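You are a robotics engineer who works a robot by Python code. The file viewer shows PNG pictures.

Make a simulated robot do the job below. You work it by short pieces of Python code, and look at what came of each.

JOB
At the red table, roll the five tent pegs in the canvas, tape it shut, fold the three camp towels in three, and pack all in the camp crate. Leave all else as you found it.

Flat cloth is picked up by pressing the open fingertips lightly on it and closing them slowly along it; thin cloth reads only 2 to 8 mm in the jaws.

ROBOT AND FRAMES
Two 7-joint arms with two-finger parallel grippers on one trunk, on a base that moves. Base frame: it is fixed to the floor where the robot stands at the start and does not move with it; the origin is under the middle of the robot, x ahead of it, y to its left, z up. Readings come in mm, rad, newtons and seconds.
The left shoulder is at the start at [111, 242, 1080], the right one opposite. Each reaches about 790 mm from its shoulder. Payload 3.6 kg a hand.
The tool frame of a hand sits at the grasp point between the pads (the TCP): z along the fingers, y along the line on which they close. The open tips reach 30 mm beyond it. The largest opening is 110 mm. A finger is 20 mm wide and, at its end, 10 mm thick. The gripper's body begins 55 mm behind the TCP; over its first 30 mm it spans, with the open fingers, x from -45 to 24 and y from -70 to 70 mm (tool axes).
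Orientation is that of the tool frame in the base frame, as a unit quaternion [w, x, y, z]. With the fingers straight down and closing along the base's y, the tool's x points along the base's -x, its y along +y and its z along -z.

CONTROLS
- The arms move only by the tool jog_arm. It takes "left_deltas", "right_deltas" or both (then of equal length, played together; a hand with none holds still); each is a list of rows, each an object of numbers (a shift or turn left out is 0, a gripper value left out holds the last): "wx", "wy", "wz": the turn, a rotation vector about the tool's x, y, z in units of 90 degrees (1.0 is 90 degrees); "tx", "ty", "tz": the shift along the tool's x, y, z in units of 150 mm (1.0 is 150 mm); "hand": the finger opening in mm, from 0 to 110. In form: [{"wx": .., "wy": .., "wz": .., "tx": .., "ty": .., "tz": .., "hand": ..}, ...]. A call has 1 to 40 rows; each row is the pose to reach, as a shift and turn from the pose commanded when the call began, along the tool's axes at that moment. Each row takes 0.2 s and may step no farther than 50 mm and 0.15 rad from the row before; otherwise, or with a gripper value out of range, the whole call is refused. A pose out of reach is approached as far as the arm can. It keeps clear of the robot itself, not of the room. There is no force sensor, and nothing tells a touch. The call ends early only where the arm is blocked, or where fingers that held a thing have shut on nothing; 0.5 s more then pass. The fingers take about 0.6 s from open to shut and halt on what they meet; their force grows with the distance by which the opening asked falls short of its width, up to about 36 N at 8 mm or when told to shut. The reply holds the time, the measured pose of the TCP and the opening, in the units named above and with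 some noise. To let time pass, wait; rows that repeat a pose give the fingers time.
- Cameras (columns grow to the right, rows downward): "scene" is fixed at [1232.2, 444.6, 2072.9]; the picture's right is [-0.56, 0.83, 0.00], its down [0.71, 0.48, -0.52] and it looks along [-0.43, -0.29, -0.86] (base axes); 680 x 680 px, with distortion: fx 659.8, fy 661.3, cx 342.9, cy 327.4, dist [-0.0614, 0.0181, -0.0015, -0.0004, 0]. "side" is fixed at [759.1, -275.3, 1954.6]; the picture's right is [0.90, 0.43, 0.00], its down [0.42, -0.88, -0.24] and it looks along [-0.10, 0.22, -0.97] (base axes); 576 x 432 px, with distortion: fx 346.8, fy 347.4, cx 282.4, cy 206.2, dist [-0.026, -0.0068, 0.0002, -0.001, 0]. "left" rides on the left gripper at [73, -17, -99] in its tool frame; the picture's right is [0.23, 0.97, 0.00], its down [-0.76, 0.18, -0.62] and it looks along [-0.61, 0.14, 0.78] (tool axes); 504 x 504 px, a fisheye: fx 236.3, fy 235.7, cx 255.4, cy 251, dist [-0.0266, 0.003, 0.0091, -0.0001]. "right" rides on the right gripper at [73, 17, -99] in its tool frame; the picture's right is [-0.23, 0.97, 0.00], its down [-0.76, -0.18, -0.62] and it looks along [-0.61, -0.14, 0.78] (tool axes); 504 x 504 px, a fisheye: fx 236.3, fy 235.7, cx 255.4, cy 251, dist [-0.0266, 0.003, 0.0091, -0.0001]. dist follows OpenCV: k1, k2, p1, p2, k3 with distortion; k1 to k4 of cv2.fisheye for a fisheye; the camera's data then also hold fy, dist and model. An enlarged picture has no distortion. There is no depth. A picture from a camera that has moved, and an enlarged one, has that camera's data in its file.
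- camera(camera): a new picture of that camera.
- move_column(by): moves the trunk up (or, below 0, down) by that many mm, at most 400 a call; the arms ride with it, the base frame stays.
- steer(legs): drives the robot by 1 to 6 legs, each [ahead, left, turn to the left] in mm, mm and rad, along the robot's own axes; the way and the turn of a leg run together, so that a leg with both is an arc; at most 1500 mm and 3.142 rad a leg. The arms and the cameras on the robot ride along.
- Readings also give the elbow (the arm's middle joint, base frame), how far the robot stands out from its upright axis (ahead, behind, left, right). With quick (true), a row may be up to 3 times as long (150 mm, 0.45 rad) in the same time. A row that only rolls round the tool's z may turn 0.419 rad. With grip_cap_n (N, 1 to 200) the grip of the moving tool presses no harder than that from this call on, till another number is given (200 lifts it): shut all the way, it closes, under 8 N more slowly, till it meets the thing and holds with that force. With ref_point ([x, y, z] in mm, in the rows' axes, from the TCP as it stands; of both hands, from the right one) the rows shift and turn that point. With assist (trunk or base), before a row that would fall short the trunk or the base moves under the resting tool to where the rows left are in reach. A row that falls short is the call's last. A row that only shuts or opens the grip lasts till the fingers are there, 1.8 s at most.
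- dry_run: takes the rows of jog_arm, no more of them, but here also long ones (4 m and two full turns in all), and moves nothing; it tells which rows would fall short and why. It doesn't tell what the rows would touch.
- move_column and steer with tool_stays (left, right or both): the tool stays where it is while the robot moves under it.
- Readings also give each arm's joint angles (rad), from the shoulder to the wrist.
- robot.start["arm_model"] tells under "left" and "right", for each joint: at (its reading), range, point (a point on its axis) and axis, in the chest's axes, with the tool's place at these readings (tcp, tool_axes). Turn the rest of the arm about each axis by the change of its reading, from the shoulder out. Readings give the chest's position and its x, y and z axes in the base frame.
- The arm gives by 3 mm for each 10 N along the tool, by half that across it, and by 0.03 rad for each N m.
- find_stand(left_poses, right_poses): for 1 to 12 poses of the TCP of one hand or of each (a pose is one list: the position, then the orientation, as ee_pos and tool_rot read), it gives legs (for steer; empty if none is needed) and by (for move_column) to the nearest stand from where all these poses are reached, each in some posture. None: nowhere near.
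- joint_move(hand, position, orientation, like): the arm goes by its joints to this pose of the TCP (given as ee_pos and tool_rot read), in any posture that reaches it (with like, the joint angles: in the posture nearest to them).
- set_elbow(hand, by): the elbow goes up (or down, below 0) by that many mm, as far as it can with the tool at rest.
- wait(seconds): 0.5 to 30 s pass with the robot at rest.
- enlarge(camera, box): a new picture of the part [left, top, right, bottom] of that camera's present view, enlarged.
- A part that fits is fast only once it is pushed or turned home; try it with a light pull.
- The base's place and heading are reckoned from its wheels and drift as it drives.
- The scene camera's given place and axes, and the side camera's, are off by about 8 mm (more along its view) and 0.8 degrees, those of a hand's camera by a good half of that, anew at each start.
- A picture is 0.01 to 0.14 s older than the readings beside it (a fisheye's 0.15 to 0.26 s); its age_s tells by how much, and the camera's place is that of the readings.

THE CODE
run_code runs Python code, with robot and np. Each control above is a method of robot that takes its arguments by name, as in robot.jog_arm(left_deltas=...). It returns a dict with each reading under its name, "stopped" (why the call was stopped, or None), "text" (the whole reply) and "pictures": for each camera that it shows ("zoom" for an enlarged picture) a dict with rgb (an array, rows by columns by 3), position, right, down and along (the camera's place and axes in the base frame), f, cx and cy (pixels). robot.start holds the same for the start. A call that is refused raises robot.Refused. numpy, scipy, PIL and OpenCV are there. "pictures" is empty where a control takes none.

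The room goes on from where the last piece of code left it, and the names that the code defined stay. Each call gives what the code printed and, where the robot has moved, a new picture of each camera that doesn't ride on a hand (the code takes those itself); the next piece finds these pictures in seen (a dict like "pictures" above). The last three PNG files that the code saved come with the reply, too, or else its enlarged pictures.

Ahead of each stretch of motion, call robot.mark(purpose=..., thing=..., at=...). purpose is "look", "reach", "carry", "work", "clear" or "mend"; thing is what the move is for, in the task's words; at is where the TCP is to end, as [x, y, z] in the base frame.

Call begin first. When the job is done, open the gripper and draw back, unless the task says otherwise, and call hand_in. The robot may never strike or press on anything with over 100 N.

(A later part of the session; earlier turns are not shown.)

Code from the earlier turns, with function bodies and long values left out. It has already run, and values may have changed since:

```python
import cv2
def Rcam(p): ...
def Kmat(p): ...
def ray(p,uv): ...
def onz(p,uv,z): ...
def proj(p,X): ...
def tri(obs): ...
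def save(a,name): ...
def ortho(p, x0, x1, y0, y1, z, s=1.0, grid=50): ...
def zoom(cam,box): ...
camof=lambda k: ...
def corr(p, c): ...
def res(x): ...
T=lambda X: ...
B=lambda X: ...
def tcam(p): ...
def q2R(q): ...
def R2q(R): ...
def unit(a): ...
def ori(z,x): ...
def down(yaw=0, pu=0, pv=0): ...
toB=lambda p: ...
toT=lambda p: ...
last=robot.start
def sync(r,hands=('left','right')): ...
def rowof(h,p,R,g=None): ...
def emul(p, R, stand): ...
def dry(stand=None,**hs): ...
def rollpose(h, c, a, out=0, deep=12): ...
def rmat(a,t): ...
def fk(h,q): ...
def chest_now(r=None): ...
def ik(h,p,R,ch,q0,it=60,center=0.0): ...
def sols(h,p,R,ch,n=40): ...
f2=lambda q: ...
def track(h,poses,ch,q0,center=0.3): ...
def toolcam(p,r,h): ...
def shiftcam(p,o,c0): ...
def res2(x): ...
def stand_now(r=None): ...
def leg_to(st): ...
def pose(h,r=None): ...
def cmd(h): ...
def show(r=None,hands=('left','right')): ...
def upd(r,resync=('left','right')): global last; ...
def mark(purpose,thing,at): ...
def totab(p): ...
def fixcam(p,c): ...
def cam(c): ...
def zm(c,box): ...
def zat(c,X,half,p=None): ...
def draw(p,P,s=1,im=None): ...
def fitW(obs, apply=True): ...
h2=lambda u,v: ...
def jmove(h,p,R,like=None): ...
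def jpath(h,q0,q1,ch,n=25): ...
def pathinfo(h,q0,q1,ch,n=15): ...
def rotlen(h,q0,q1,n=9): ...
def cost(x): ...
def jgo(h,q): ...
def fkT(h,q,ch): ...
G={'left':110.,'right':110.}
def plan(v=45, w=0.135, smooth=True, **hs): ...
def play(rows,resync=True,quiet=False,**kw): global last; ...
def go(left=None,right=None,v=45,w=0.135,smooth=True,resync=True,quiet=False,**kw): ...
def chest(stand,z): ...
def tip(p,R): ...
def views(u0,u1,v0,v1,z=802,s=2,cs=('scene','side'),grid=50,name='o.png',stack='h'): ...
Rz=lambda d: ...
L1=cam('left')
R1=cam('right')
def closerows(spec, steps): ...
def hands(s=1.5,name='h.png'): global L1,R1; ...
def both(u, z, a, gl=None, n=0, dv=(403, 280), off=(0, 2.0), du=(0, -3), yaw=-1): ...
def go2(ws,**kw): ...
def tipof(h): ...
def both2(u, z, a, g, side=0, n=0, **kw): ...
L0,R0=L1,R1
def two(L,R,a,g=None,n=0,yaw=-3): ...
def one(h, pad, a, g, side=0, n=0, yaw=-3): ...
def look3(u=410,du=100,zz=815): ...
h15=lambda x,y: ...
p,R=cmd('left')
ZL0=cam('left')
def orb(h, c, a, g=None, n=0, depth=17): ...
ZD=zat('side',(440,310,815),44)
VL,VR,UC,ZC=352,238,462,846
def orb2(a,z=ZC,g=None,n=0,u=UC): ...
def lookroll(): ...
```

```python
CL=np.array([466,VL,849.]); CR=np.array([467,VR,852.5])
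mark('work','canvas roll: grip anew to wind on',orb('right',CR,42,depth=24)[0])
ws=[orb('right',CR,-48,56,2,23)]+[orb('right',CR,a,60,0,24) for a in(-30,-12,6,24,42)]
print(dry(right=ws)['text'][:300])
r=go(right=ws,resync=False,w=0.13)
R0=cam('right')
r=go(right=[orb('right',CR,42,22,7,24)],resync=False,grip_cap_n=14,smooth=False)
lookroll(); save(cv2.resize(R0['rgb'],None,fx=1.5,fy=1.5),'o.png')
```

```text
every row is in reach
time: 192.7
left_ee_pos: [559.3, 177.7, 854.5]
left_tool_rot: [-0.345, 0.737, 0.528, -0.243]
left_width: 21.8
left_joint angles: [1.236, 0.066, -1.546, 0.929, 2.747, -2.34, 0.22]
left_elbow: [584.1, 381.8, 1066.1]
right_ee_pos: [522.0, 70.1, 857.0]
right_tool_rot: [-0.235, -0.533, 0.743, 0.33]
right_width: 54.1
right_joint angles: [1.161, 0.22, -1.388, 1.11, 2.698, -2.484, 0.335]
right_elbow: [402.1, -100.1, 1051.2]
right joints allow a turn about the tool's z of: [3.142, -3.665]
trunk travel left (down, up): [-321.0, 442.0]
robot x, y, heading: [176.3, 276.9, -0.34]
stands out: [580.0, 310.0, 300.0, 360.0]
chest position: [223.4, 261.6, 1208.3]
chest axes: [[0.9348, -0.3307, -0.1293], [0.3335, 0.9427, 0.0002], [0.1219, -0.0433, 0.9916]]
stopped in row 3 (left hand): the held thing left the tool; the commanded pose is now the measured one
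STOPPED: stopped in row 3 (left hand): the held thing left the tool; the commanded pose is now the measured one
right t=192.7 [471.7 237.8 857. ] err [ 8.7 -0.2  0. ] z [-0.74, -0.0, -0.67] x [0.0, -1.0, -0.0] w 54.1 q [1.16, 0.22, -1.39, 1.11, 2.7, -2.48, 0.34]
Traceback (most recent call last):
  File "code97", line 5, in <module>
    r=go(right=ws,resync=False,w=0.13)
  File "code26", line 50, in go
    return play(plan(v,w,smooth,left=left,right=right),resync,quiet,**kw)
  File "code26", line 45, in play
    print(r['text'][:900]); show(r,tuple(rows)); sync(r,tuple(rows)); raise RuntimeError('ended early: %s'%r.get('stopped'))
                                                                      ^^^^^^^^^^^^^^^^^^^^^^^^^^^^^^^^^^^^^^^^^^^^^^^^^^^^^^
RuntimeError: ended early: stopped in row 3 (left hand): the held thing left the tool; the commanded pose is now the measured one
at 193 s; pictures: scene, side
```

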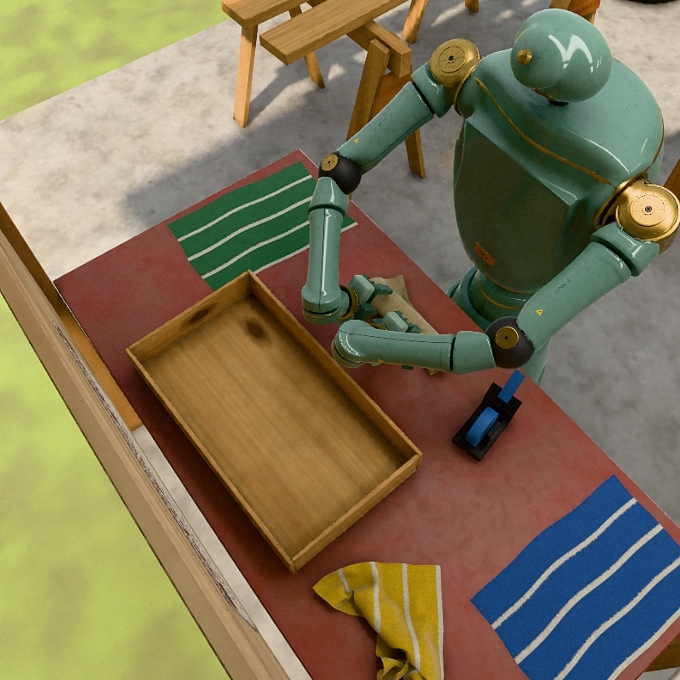

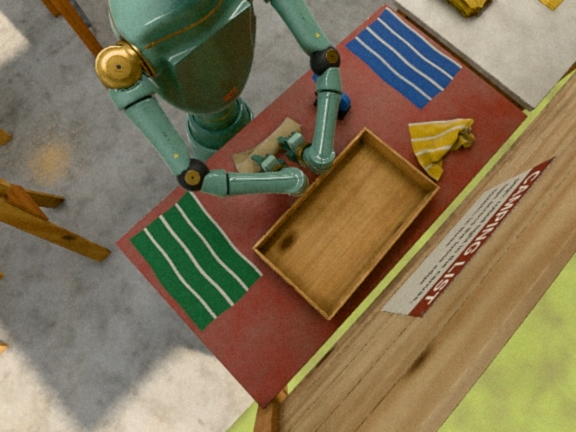

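```python
lookroll()
views(330,530,140,500,810,3,('scene','side'),20,'o.png','v')
```

```text
at 194 s; pictures: h.png, z.png, o.png
```

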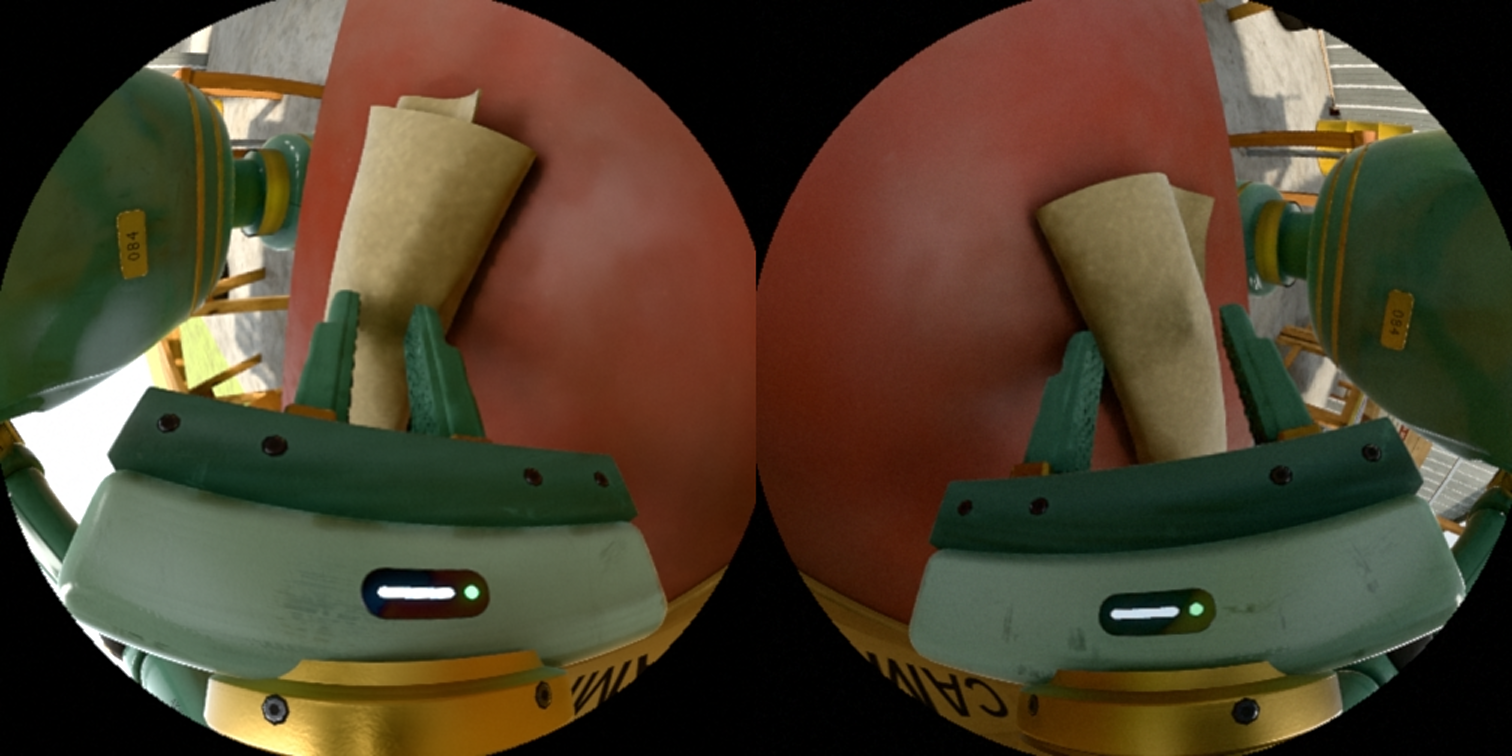

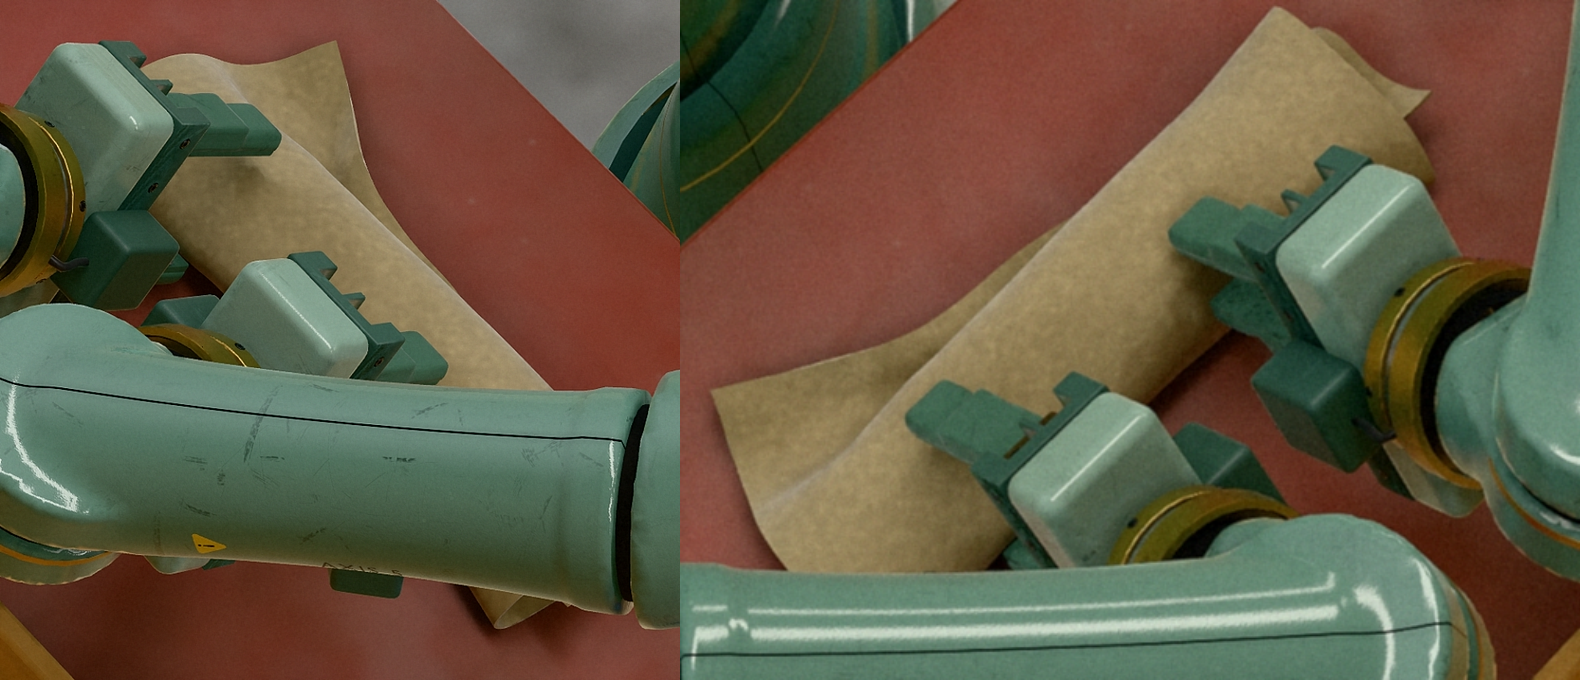

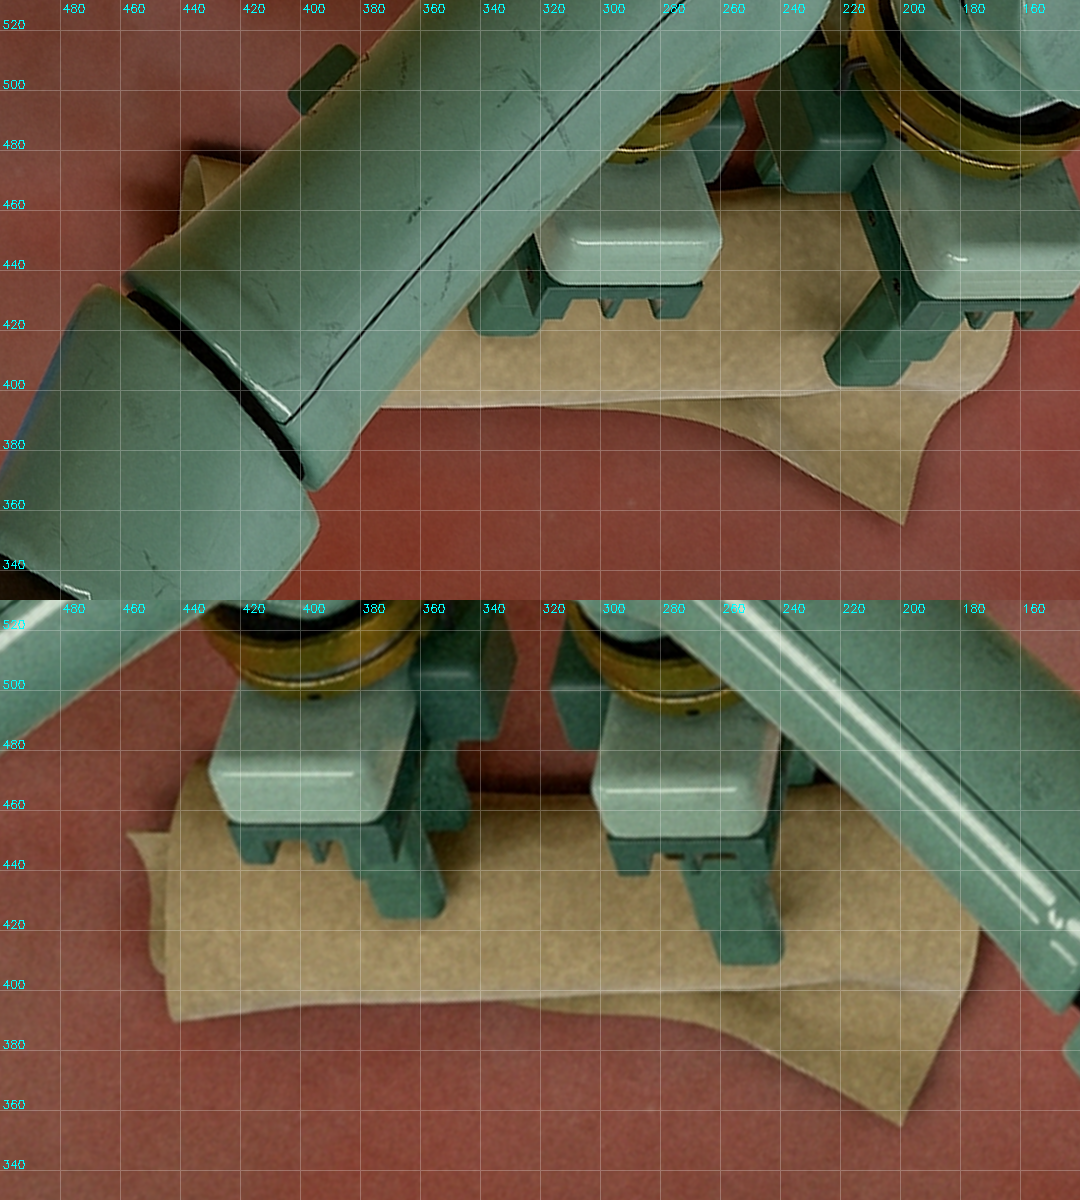

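```python
sync(last); G['left']=22; G['right']=54
mark('mend','canvas roll: come upright to grip it again',[440,352,880])
r=go(left=[one('left',(462,352,850),-45,40,0,1,yaw=0),one('left',(450,352,858),-22,70,0,2,yaw=0),one('left',(434,352,852),0,90,0,2,yaw=0)],
     right=[one('right',(463,238,853),-45,60,0,1,yaw=0),one('right',(450,238,861),-22,76,0,2,yaw=0),one('right',(434,238,855),0,90,0,2,yaw=0)],resync=False,grip_cap_n=200)
hands()
a=zat('scene',(435,440,812),26)['rgb']; b=zat('side',(425,200,812),22)['rgb']
save(np.hstack([a,cv2.resize(b,None,fx=680/b.shape[0],fy=680/b.shape[0])]),'z.png')
save(np.hstack([ortho(L1,330,510,310,480,812,3,20),ortho(R1,330,510,150,310,812,3,20)]),'o.png')
```

```text
left t=195.8 [433.7 351.7 882.1] err [-0.3 -0.3  0.1] z [-0.0, -0.0, -1.0] x [-0.0, 1.0, -0.0] w 89.8 q [1.25, 0.35, -1.56, 1.98, 1.76, -1.95, 0.69]
right t=195.8 [434.5 237.8 884.8] err [ 0.5 -0.2 -0.2] z [0.0, 0.0, -1.0] x [0.0, -1.0, 0.0] w 90.1 q [1.01, 0.48, -1.29, 2.08, 1.81, -2.24, 0.67]
at 196 s; pictures: scene, side, h.png, z.png, o.png
```

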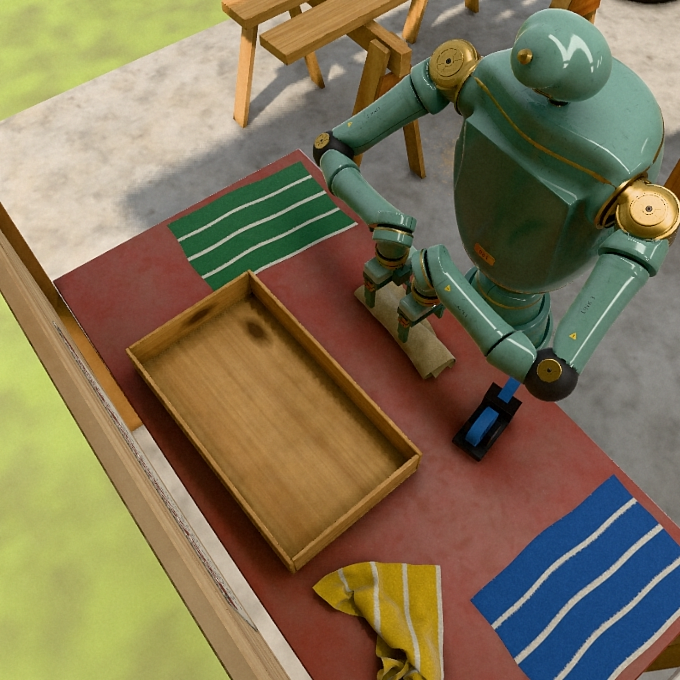

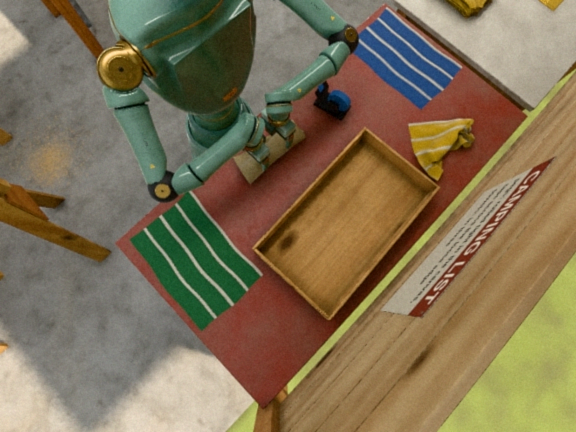

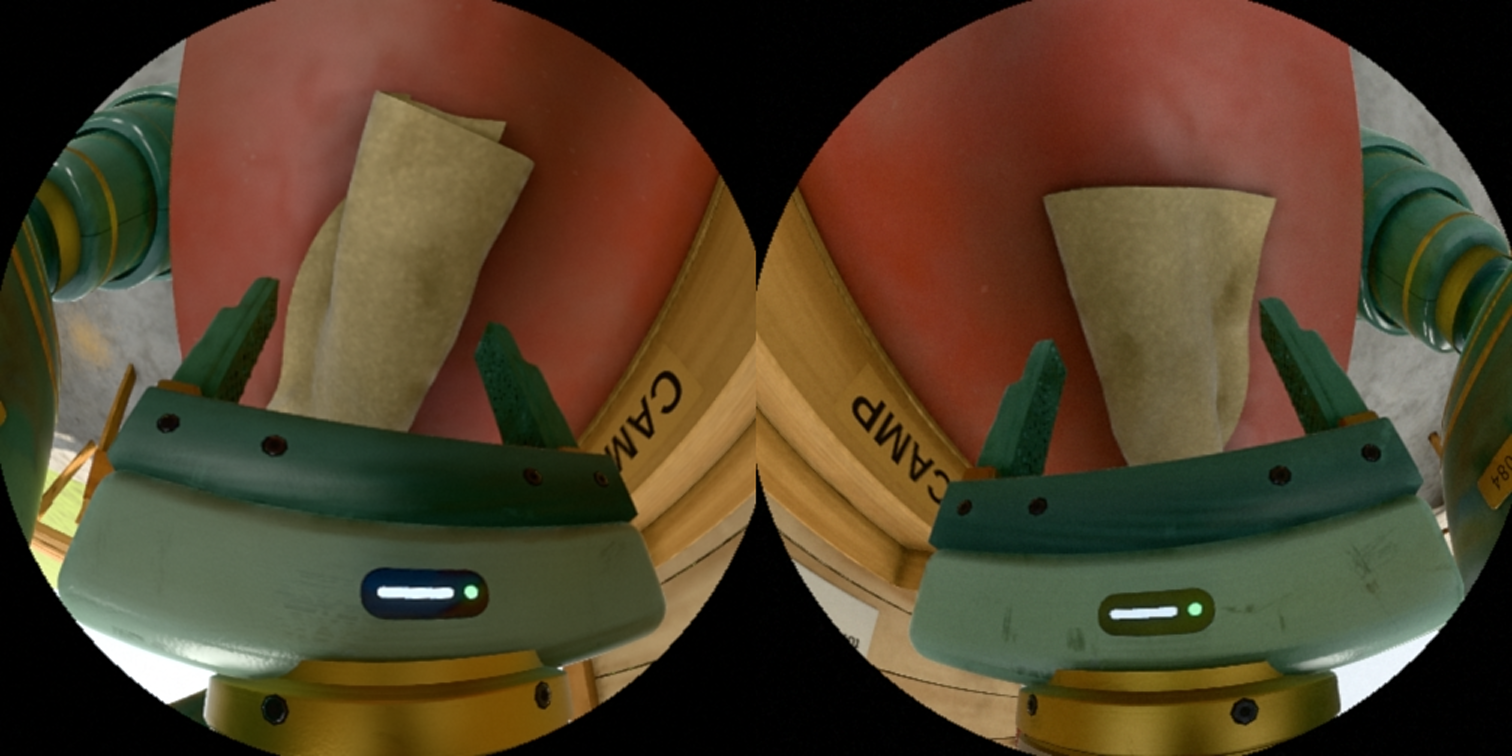

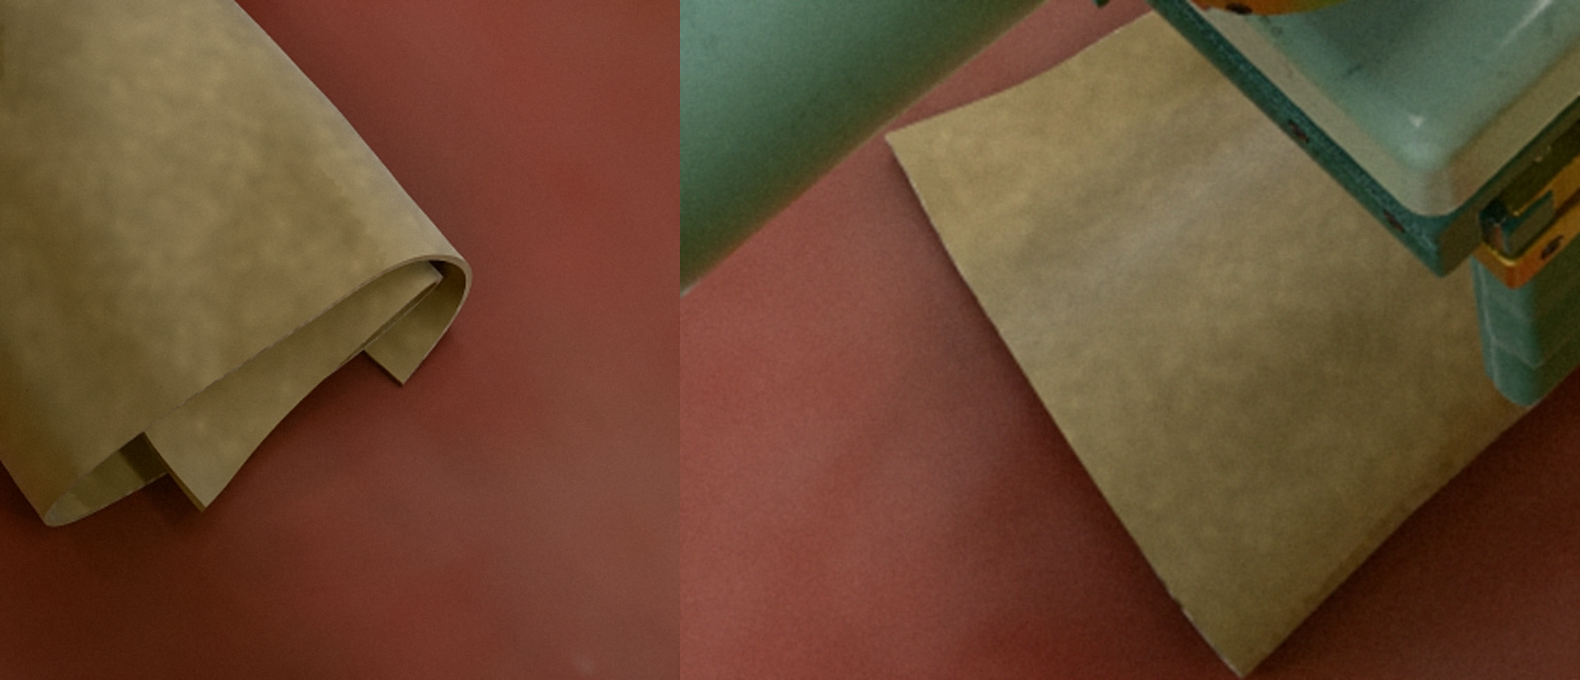

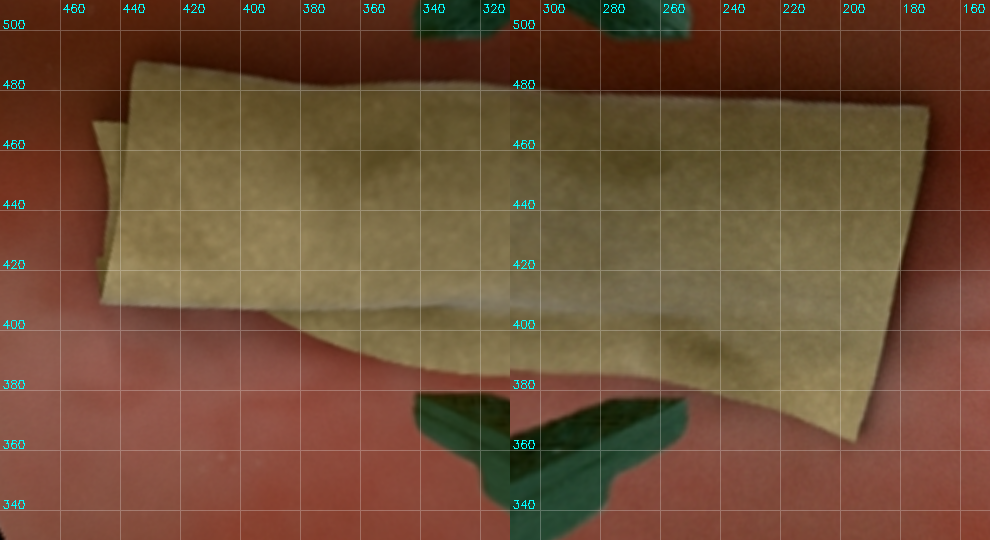

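```python
VL,VR=383,228
def pr(uL,uR,z,a,g,side=0,n=0): return one('left',(uL,VL,z),a,g,side,n,yaw=0),one('right',(uR,VR,z+3.5),a,g,side,n,yaw=0)
mark('reach','canvas roll: rear fold',pr(435,432,808,8,36,1)[0][0])
r=go2([pr(434,431,836,8,36,1,3),pr(434,431,815,8,36,1,3)],resync=False)
hands(name='o.png')
if max(pose(h)[0][2]-cmd(h)[0][2] for h in('left','right'))<2.5:
    r=go2([pr(437,434,809,8,36,1,3)],resync=False)
hands()
save(zat('scene',(435,420,812),30)['rgb'],'z.png')
```

```text
left t=198.1 [412.2 383.  842.7] err [ 0.2 -0.   0.5] z [0.14, -0.0, -0.99] x [0.0, 1.0, -0.0] w 36.0 q [1.13, 0.46, -1.63, 2.12, 1.46, -1.94, 0.74]
right t=198.1 [408.2 228.2 846.6] err [-0.8  0.2  0.9] z [0.14, 0.0, -0.99] x [-0.0, -1.0, -0.0] w 36.0 q [0.84, 0.53, -1.33, 2.19, 1.47, -2.2, 0.65]
left t=199.1 [415.1 382.8 840.1] err [ 0.1 -0.2  3.9] z [0.15, -0.0, -0.99] x [0.0, 1.0, -0.0] w 36.0 q [1.12, 0.46, -1.63, 2.1, 1.44, -1.93, 0.73]
right t=199.1 [412.1 228.  845.4] err [ 0.1 -0.   5.7] z [0.15, -0.0, -0.99] x [-0.0, -1.0, 0.0] w 36.3 q [0.83, 0.53, -1.32, 2.18, 1.45, -2.19, 0.64]
at 199 s; pictures: scene, side, o.png, h.png, z.png
```

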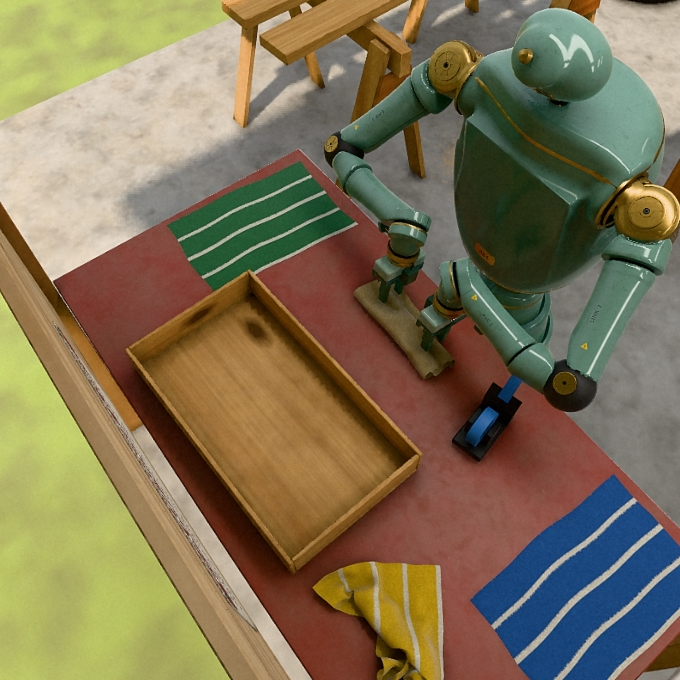

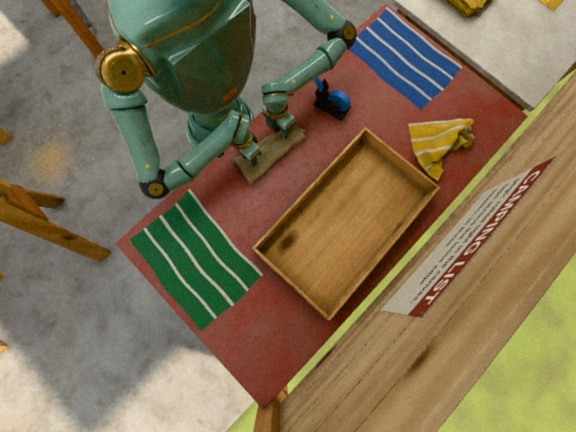

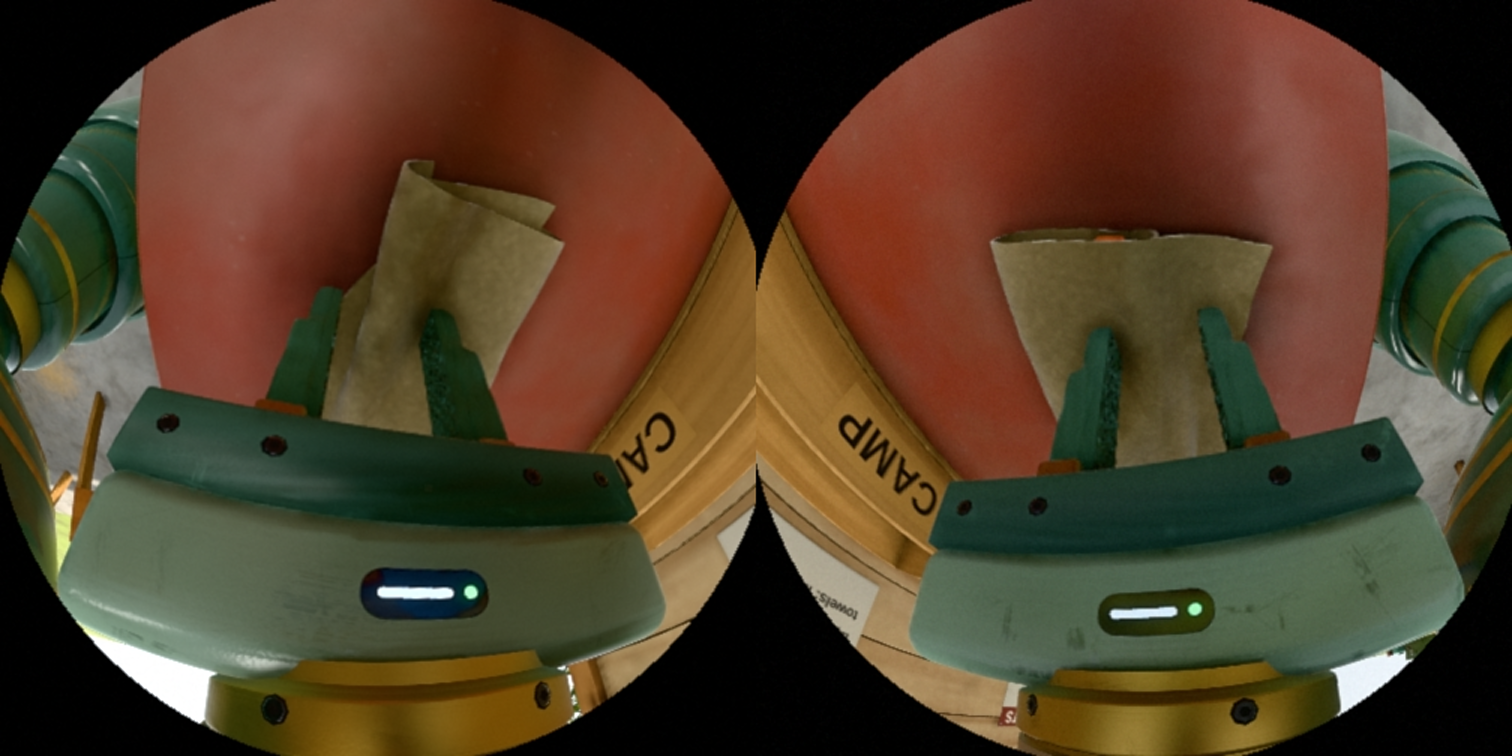

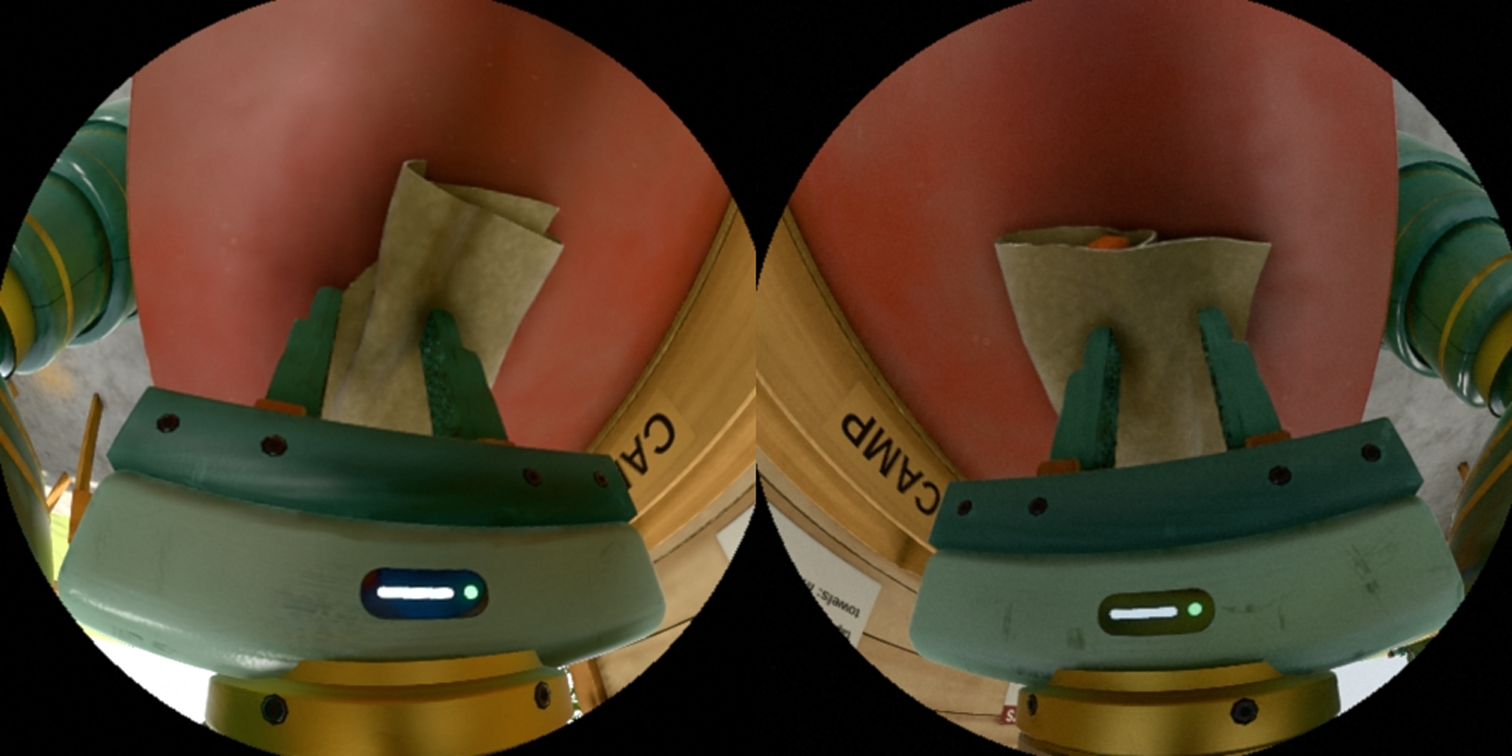

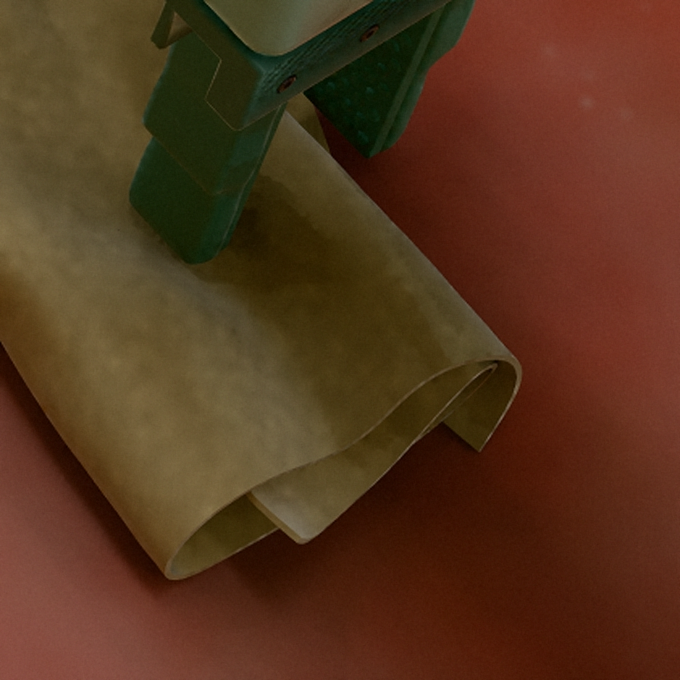

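```python
def pq(a,g,n,du=0,dz=0): return one('left',(437+du,VL,811.6+dz),a,g,1,n,yaw=0),one('right',(434+du,VR,816.8+dz),a,g,1,n,yaw=0)
mark('reach','canvas roll: rear fold',pq(16,0,0)[0][0])
r=go2([pq(16,36,2),pq(16,12,5)],resync=False)
hands(name='o.png')
r=go2([pq(16,0,2)],resync=False,smooth=False)
hands()
save(zat('scene',(435,420,812),30)['rgb'],'z.png')
```

```text
left t=201.0 [421.4 383.1 839.7] err [-1.6  0.1  0.9] z [0.28, -0.0, -0.96] x [0.0, 1.0, -0.0] w 18.2 q [1.11, 0.45, -1.67, 2.14, 1.3, -1.97, 0.8]
right t=201.0 [418.9 228.1 845.4] err [-1.1  0.1  1.4] z [0.28, 0.0, -0.96] x [-0.0, -1.0, -0.01] w 11.6 q [0.81, 0.54, -1.35, 2.22, 1.27, -2.17, 0.64]
left t=202.0 [428.4 382.9 840.6] err [-0.3 -0.1  0.2] z [0.28, -0.0, -0.96] x [0.0, 1.0, -0.0] w 18.2 q [1.12, 0.45, -1.66, 2.13, 1.31, -1.96, 0.78]
right t=202.0 [425.7 228.  846.4] err [-0.1  0.   0.8] z [0.28, 0.01, -0.96] x [-0.0, -1.0, -0.01] w 3.0 q [0.82, 0.53, -1.34, 2.2, 1.28, -2.16, 0.62]
at 202 s; pictures: scene, side, o.png, h.png, z.png
```

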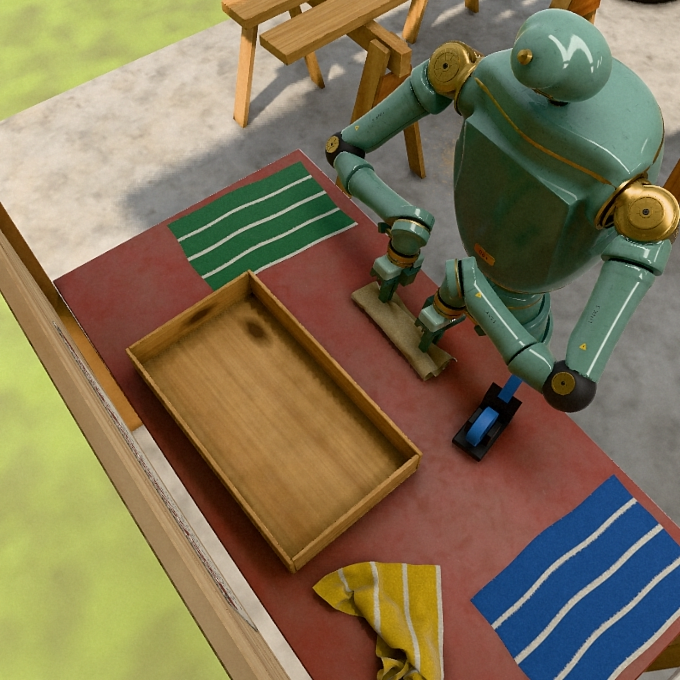

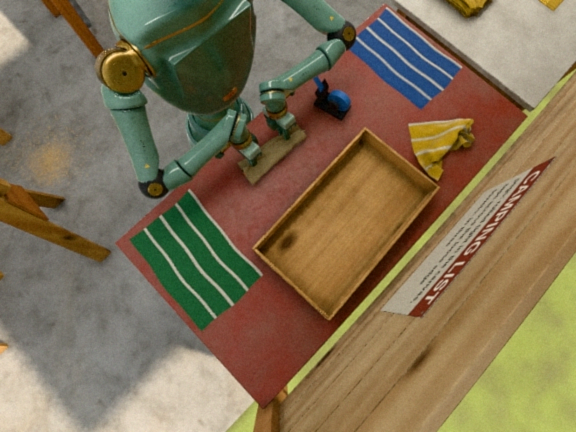

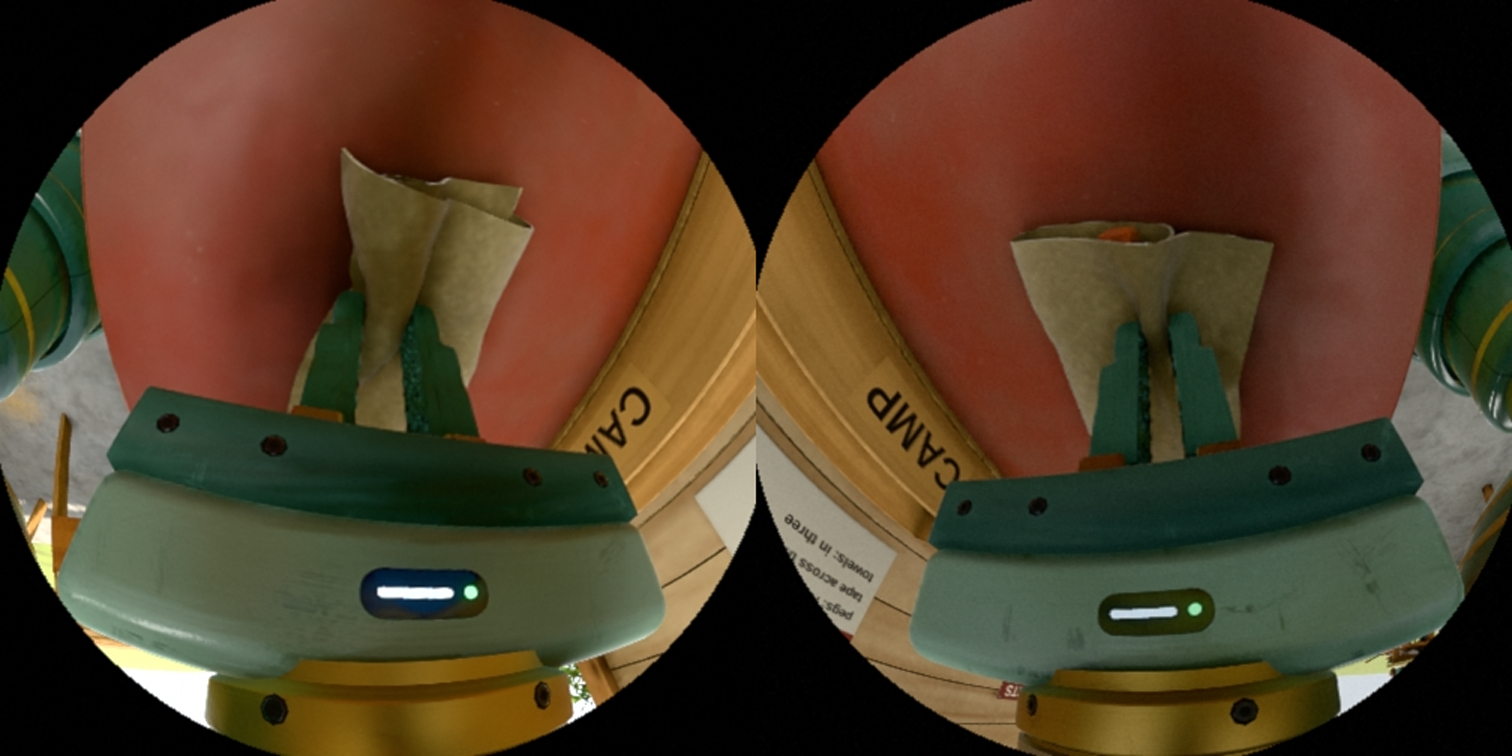

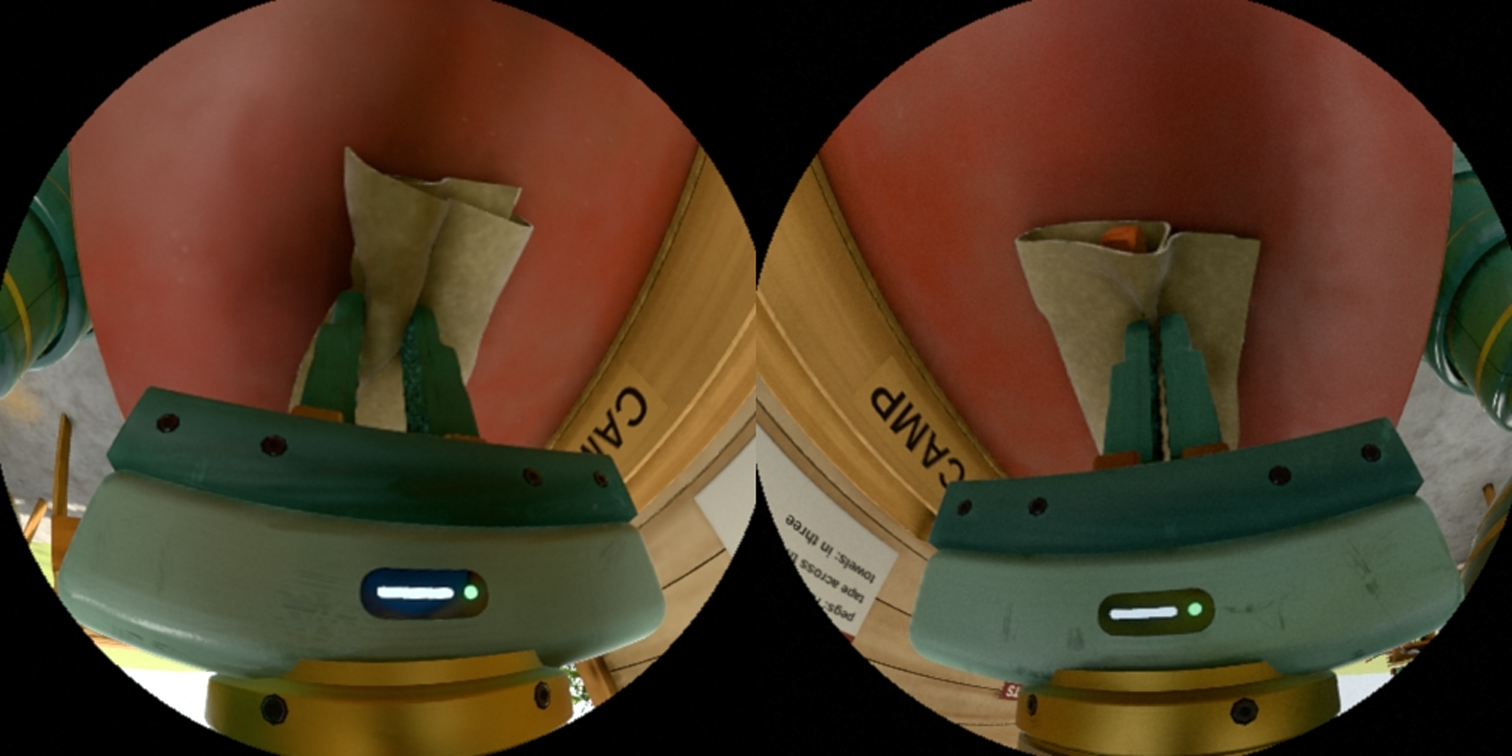

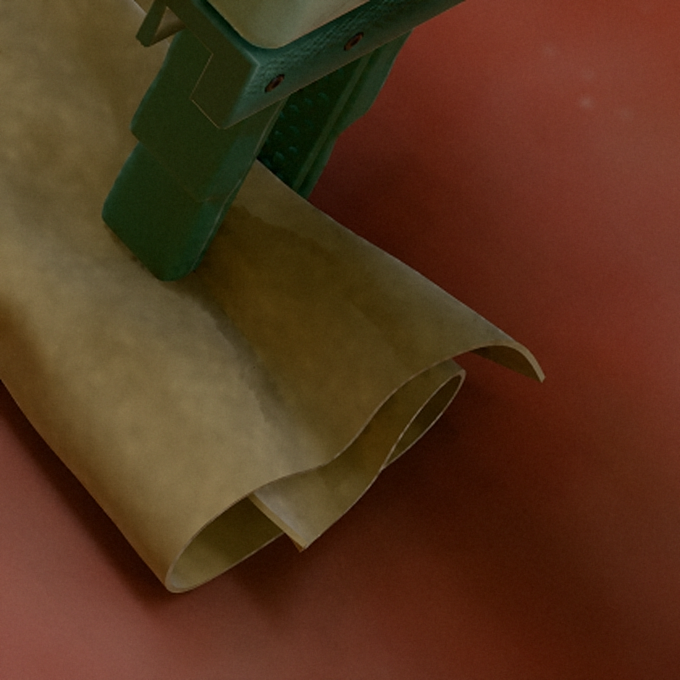

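```python
def pf(u,z,a,n=0,g=None): return one('left',(u,VL,z),a,0 if g is None else g,0,n,yaw=0),one('right',(u-2,VR,z+4.5),a,0 if g is None else g,0,n,yaw=0)
mark('work','canvas roll: roll it over half a turn',pf(548,816,-8)[0][0])
r=go2([pf(440,826,12,2),pf(456,838,8,2),pf(486,844,2,3)],resync=False)
hands()
a=zat('scene',(475,425,820),30)['rgb']; b=zat('side',(470,290,820),44)['rgb']
save(np.hstack([a,cv2.resize(b,None,fx=680/b.shape[0],fy=680/b.shape[0])]),'z.png')
```

```text
left t=204.5 [484.5 383.1 873.8] err [-0.4  0.1 -0.2] z [0.03, -0.0, -1.0] x [-0.0, 1.0, -0.0] w 17.8 q [1.24, 0.44, -1.51, 1.88, 1.71, -1.9, 0.48]
right t=204.5 [482.9 227.7 878.7] err [-0.1 -0.3  0.2] z [0.04, 0.0, -1.0] x [-0.0, -1.0, -0.0] w 3.0 q [0.99, 0.47, -1.2, 1.94, 1.73, -2.21, 0.49]
at 205 s; pictures: scene, side, h.png, z.png
```

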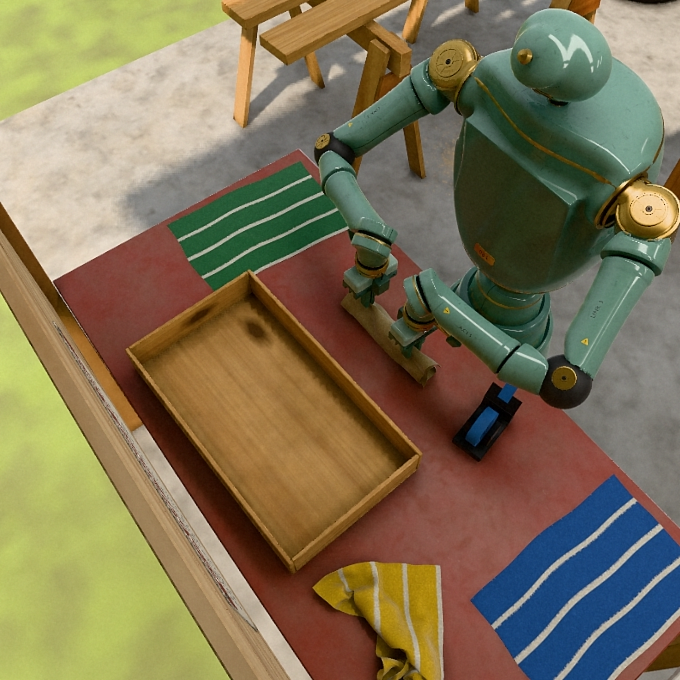

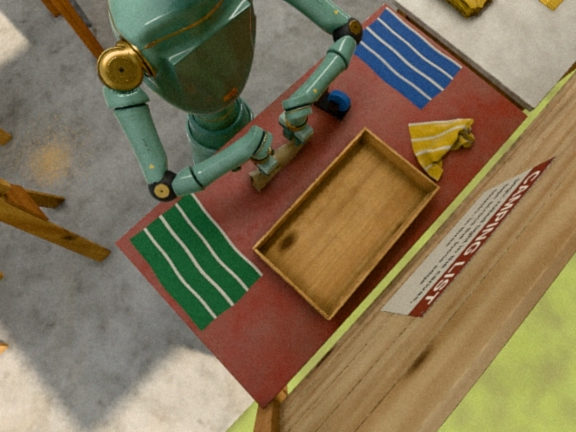

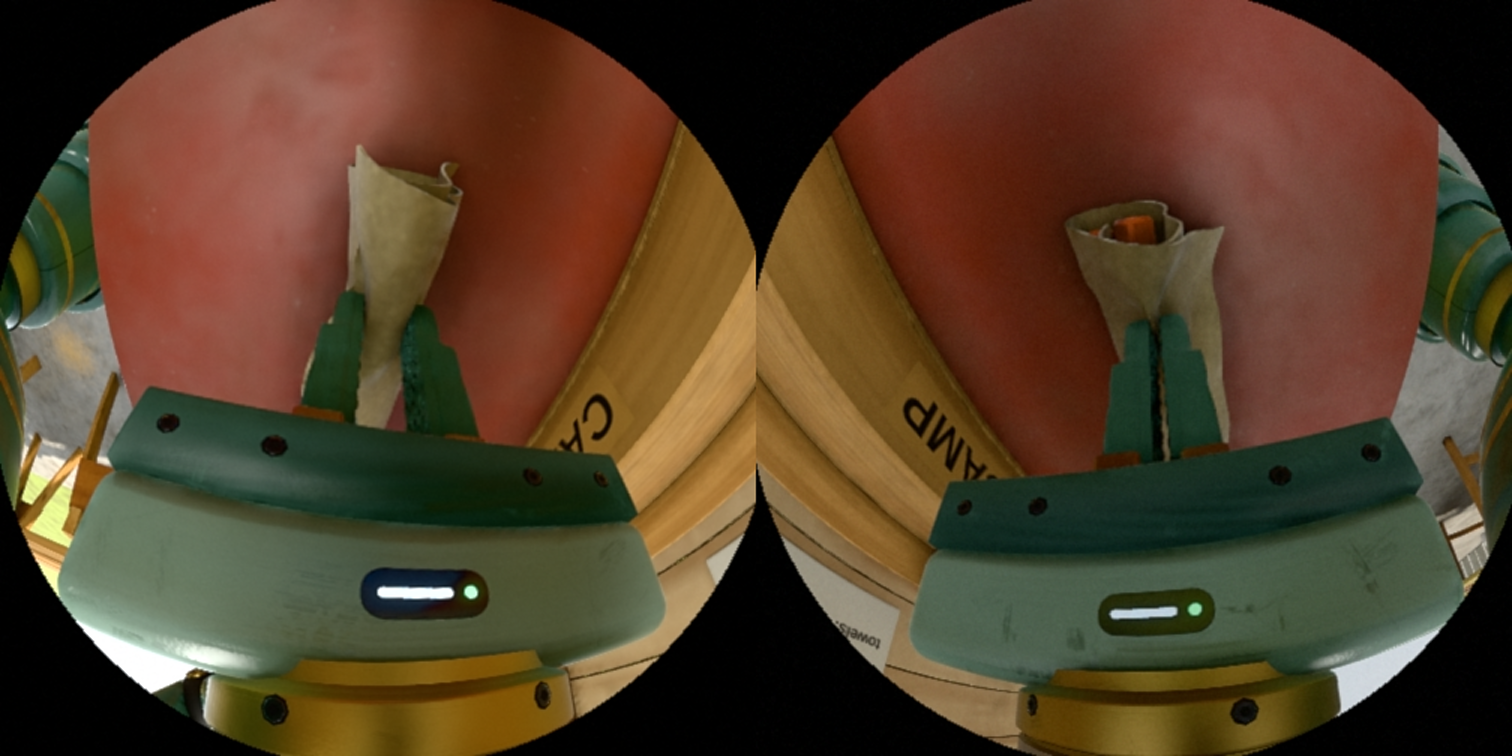

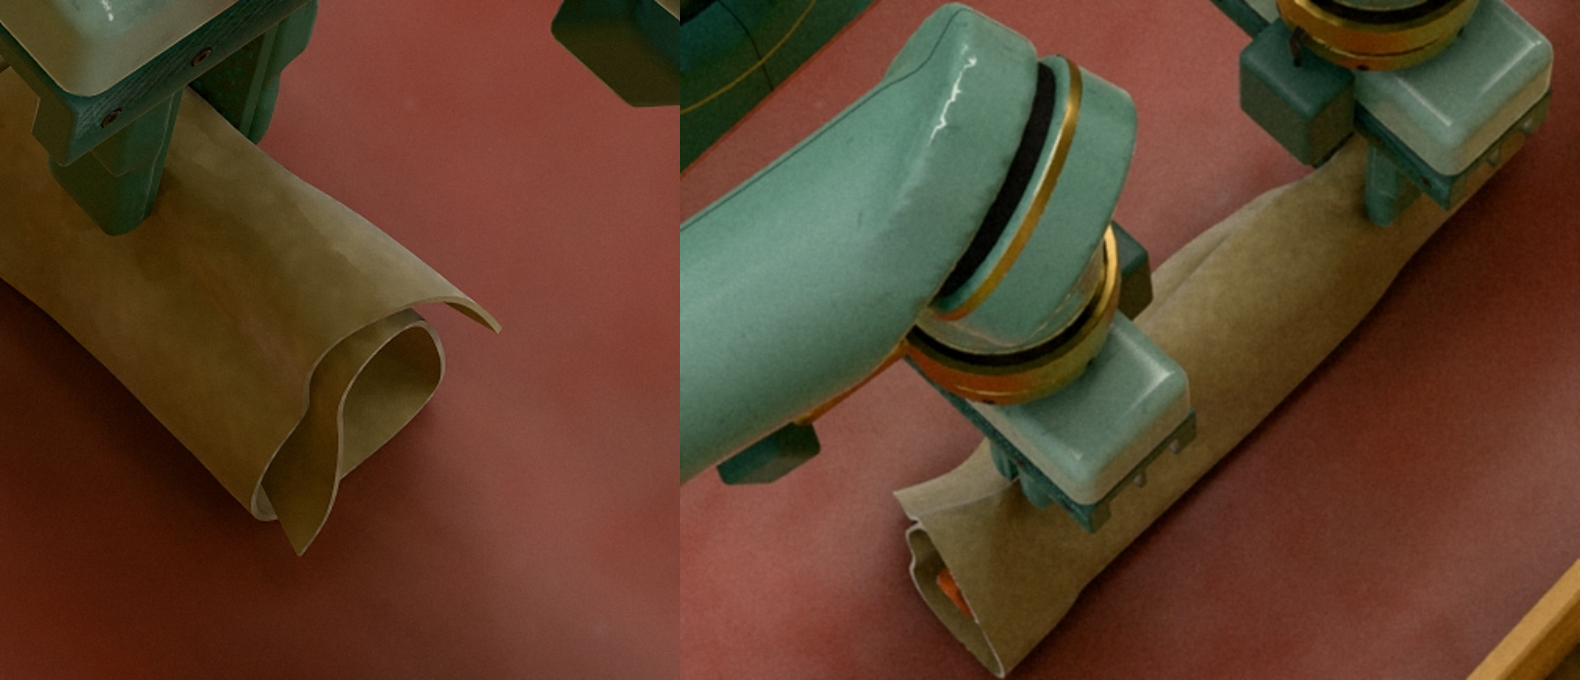

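```python
a=zm('right',[195,110,325,240])['rgb']; b=zm('left',[210,80,330,200])['rgb']
save(cv2.resize(np.hstack([b,a]),None,fx=1.5,fy=1.5,interpolation=cv2.INTER_CUBIC),'h.png')
save(cv2.resize(zat('side',(480,185,820),14)['rgb'],None,fx=1.5,fy=1.5,interpolation=cv2.INTER_CUBIC),'z.png')
```

```text
at 205 s; pictures: h.png, z.png
```

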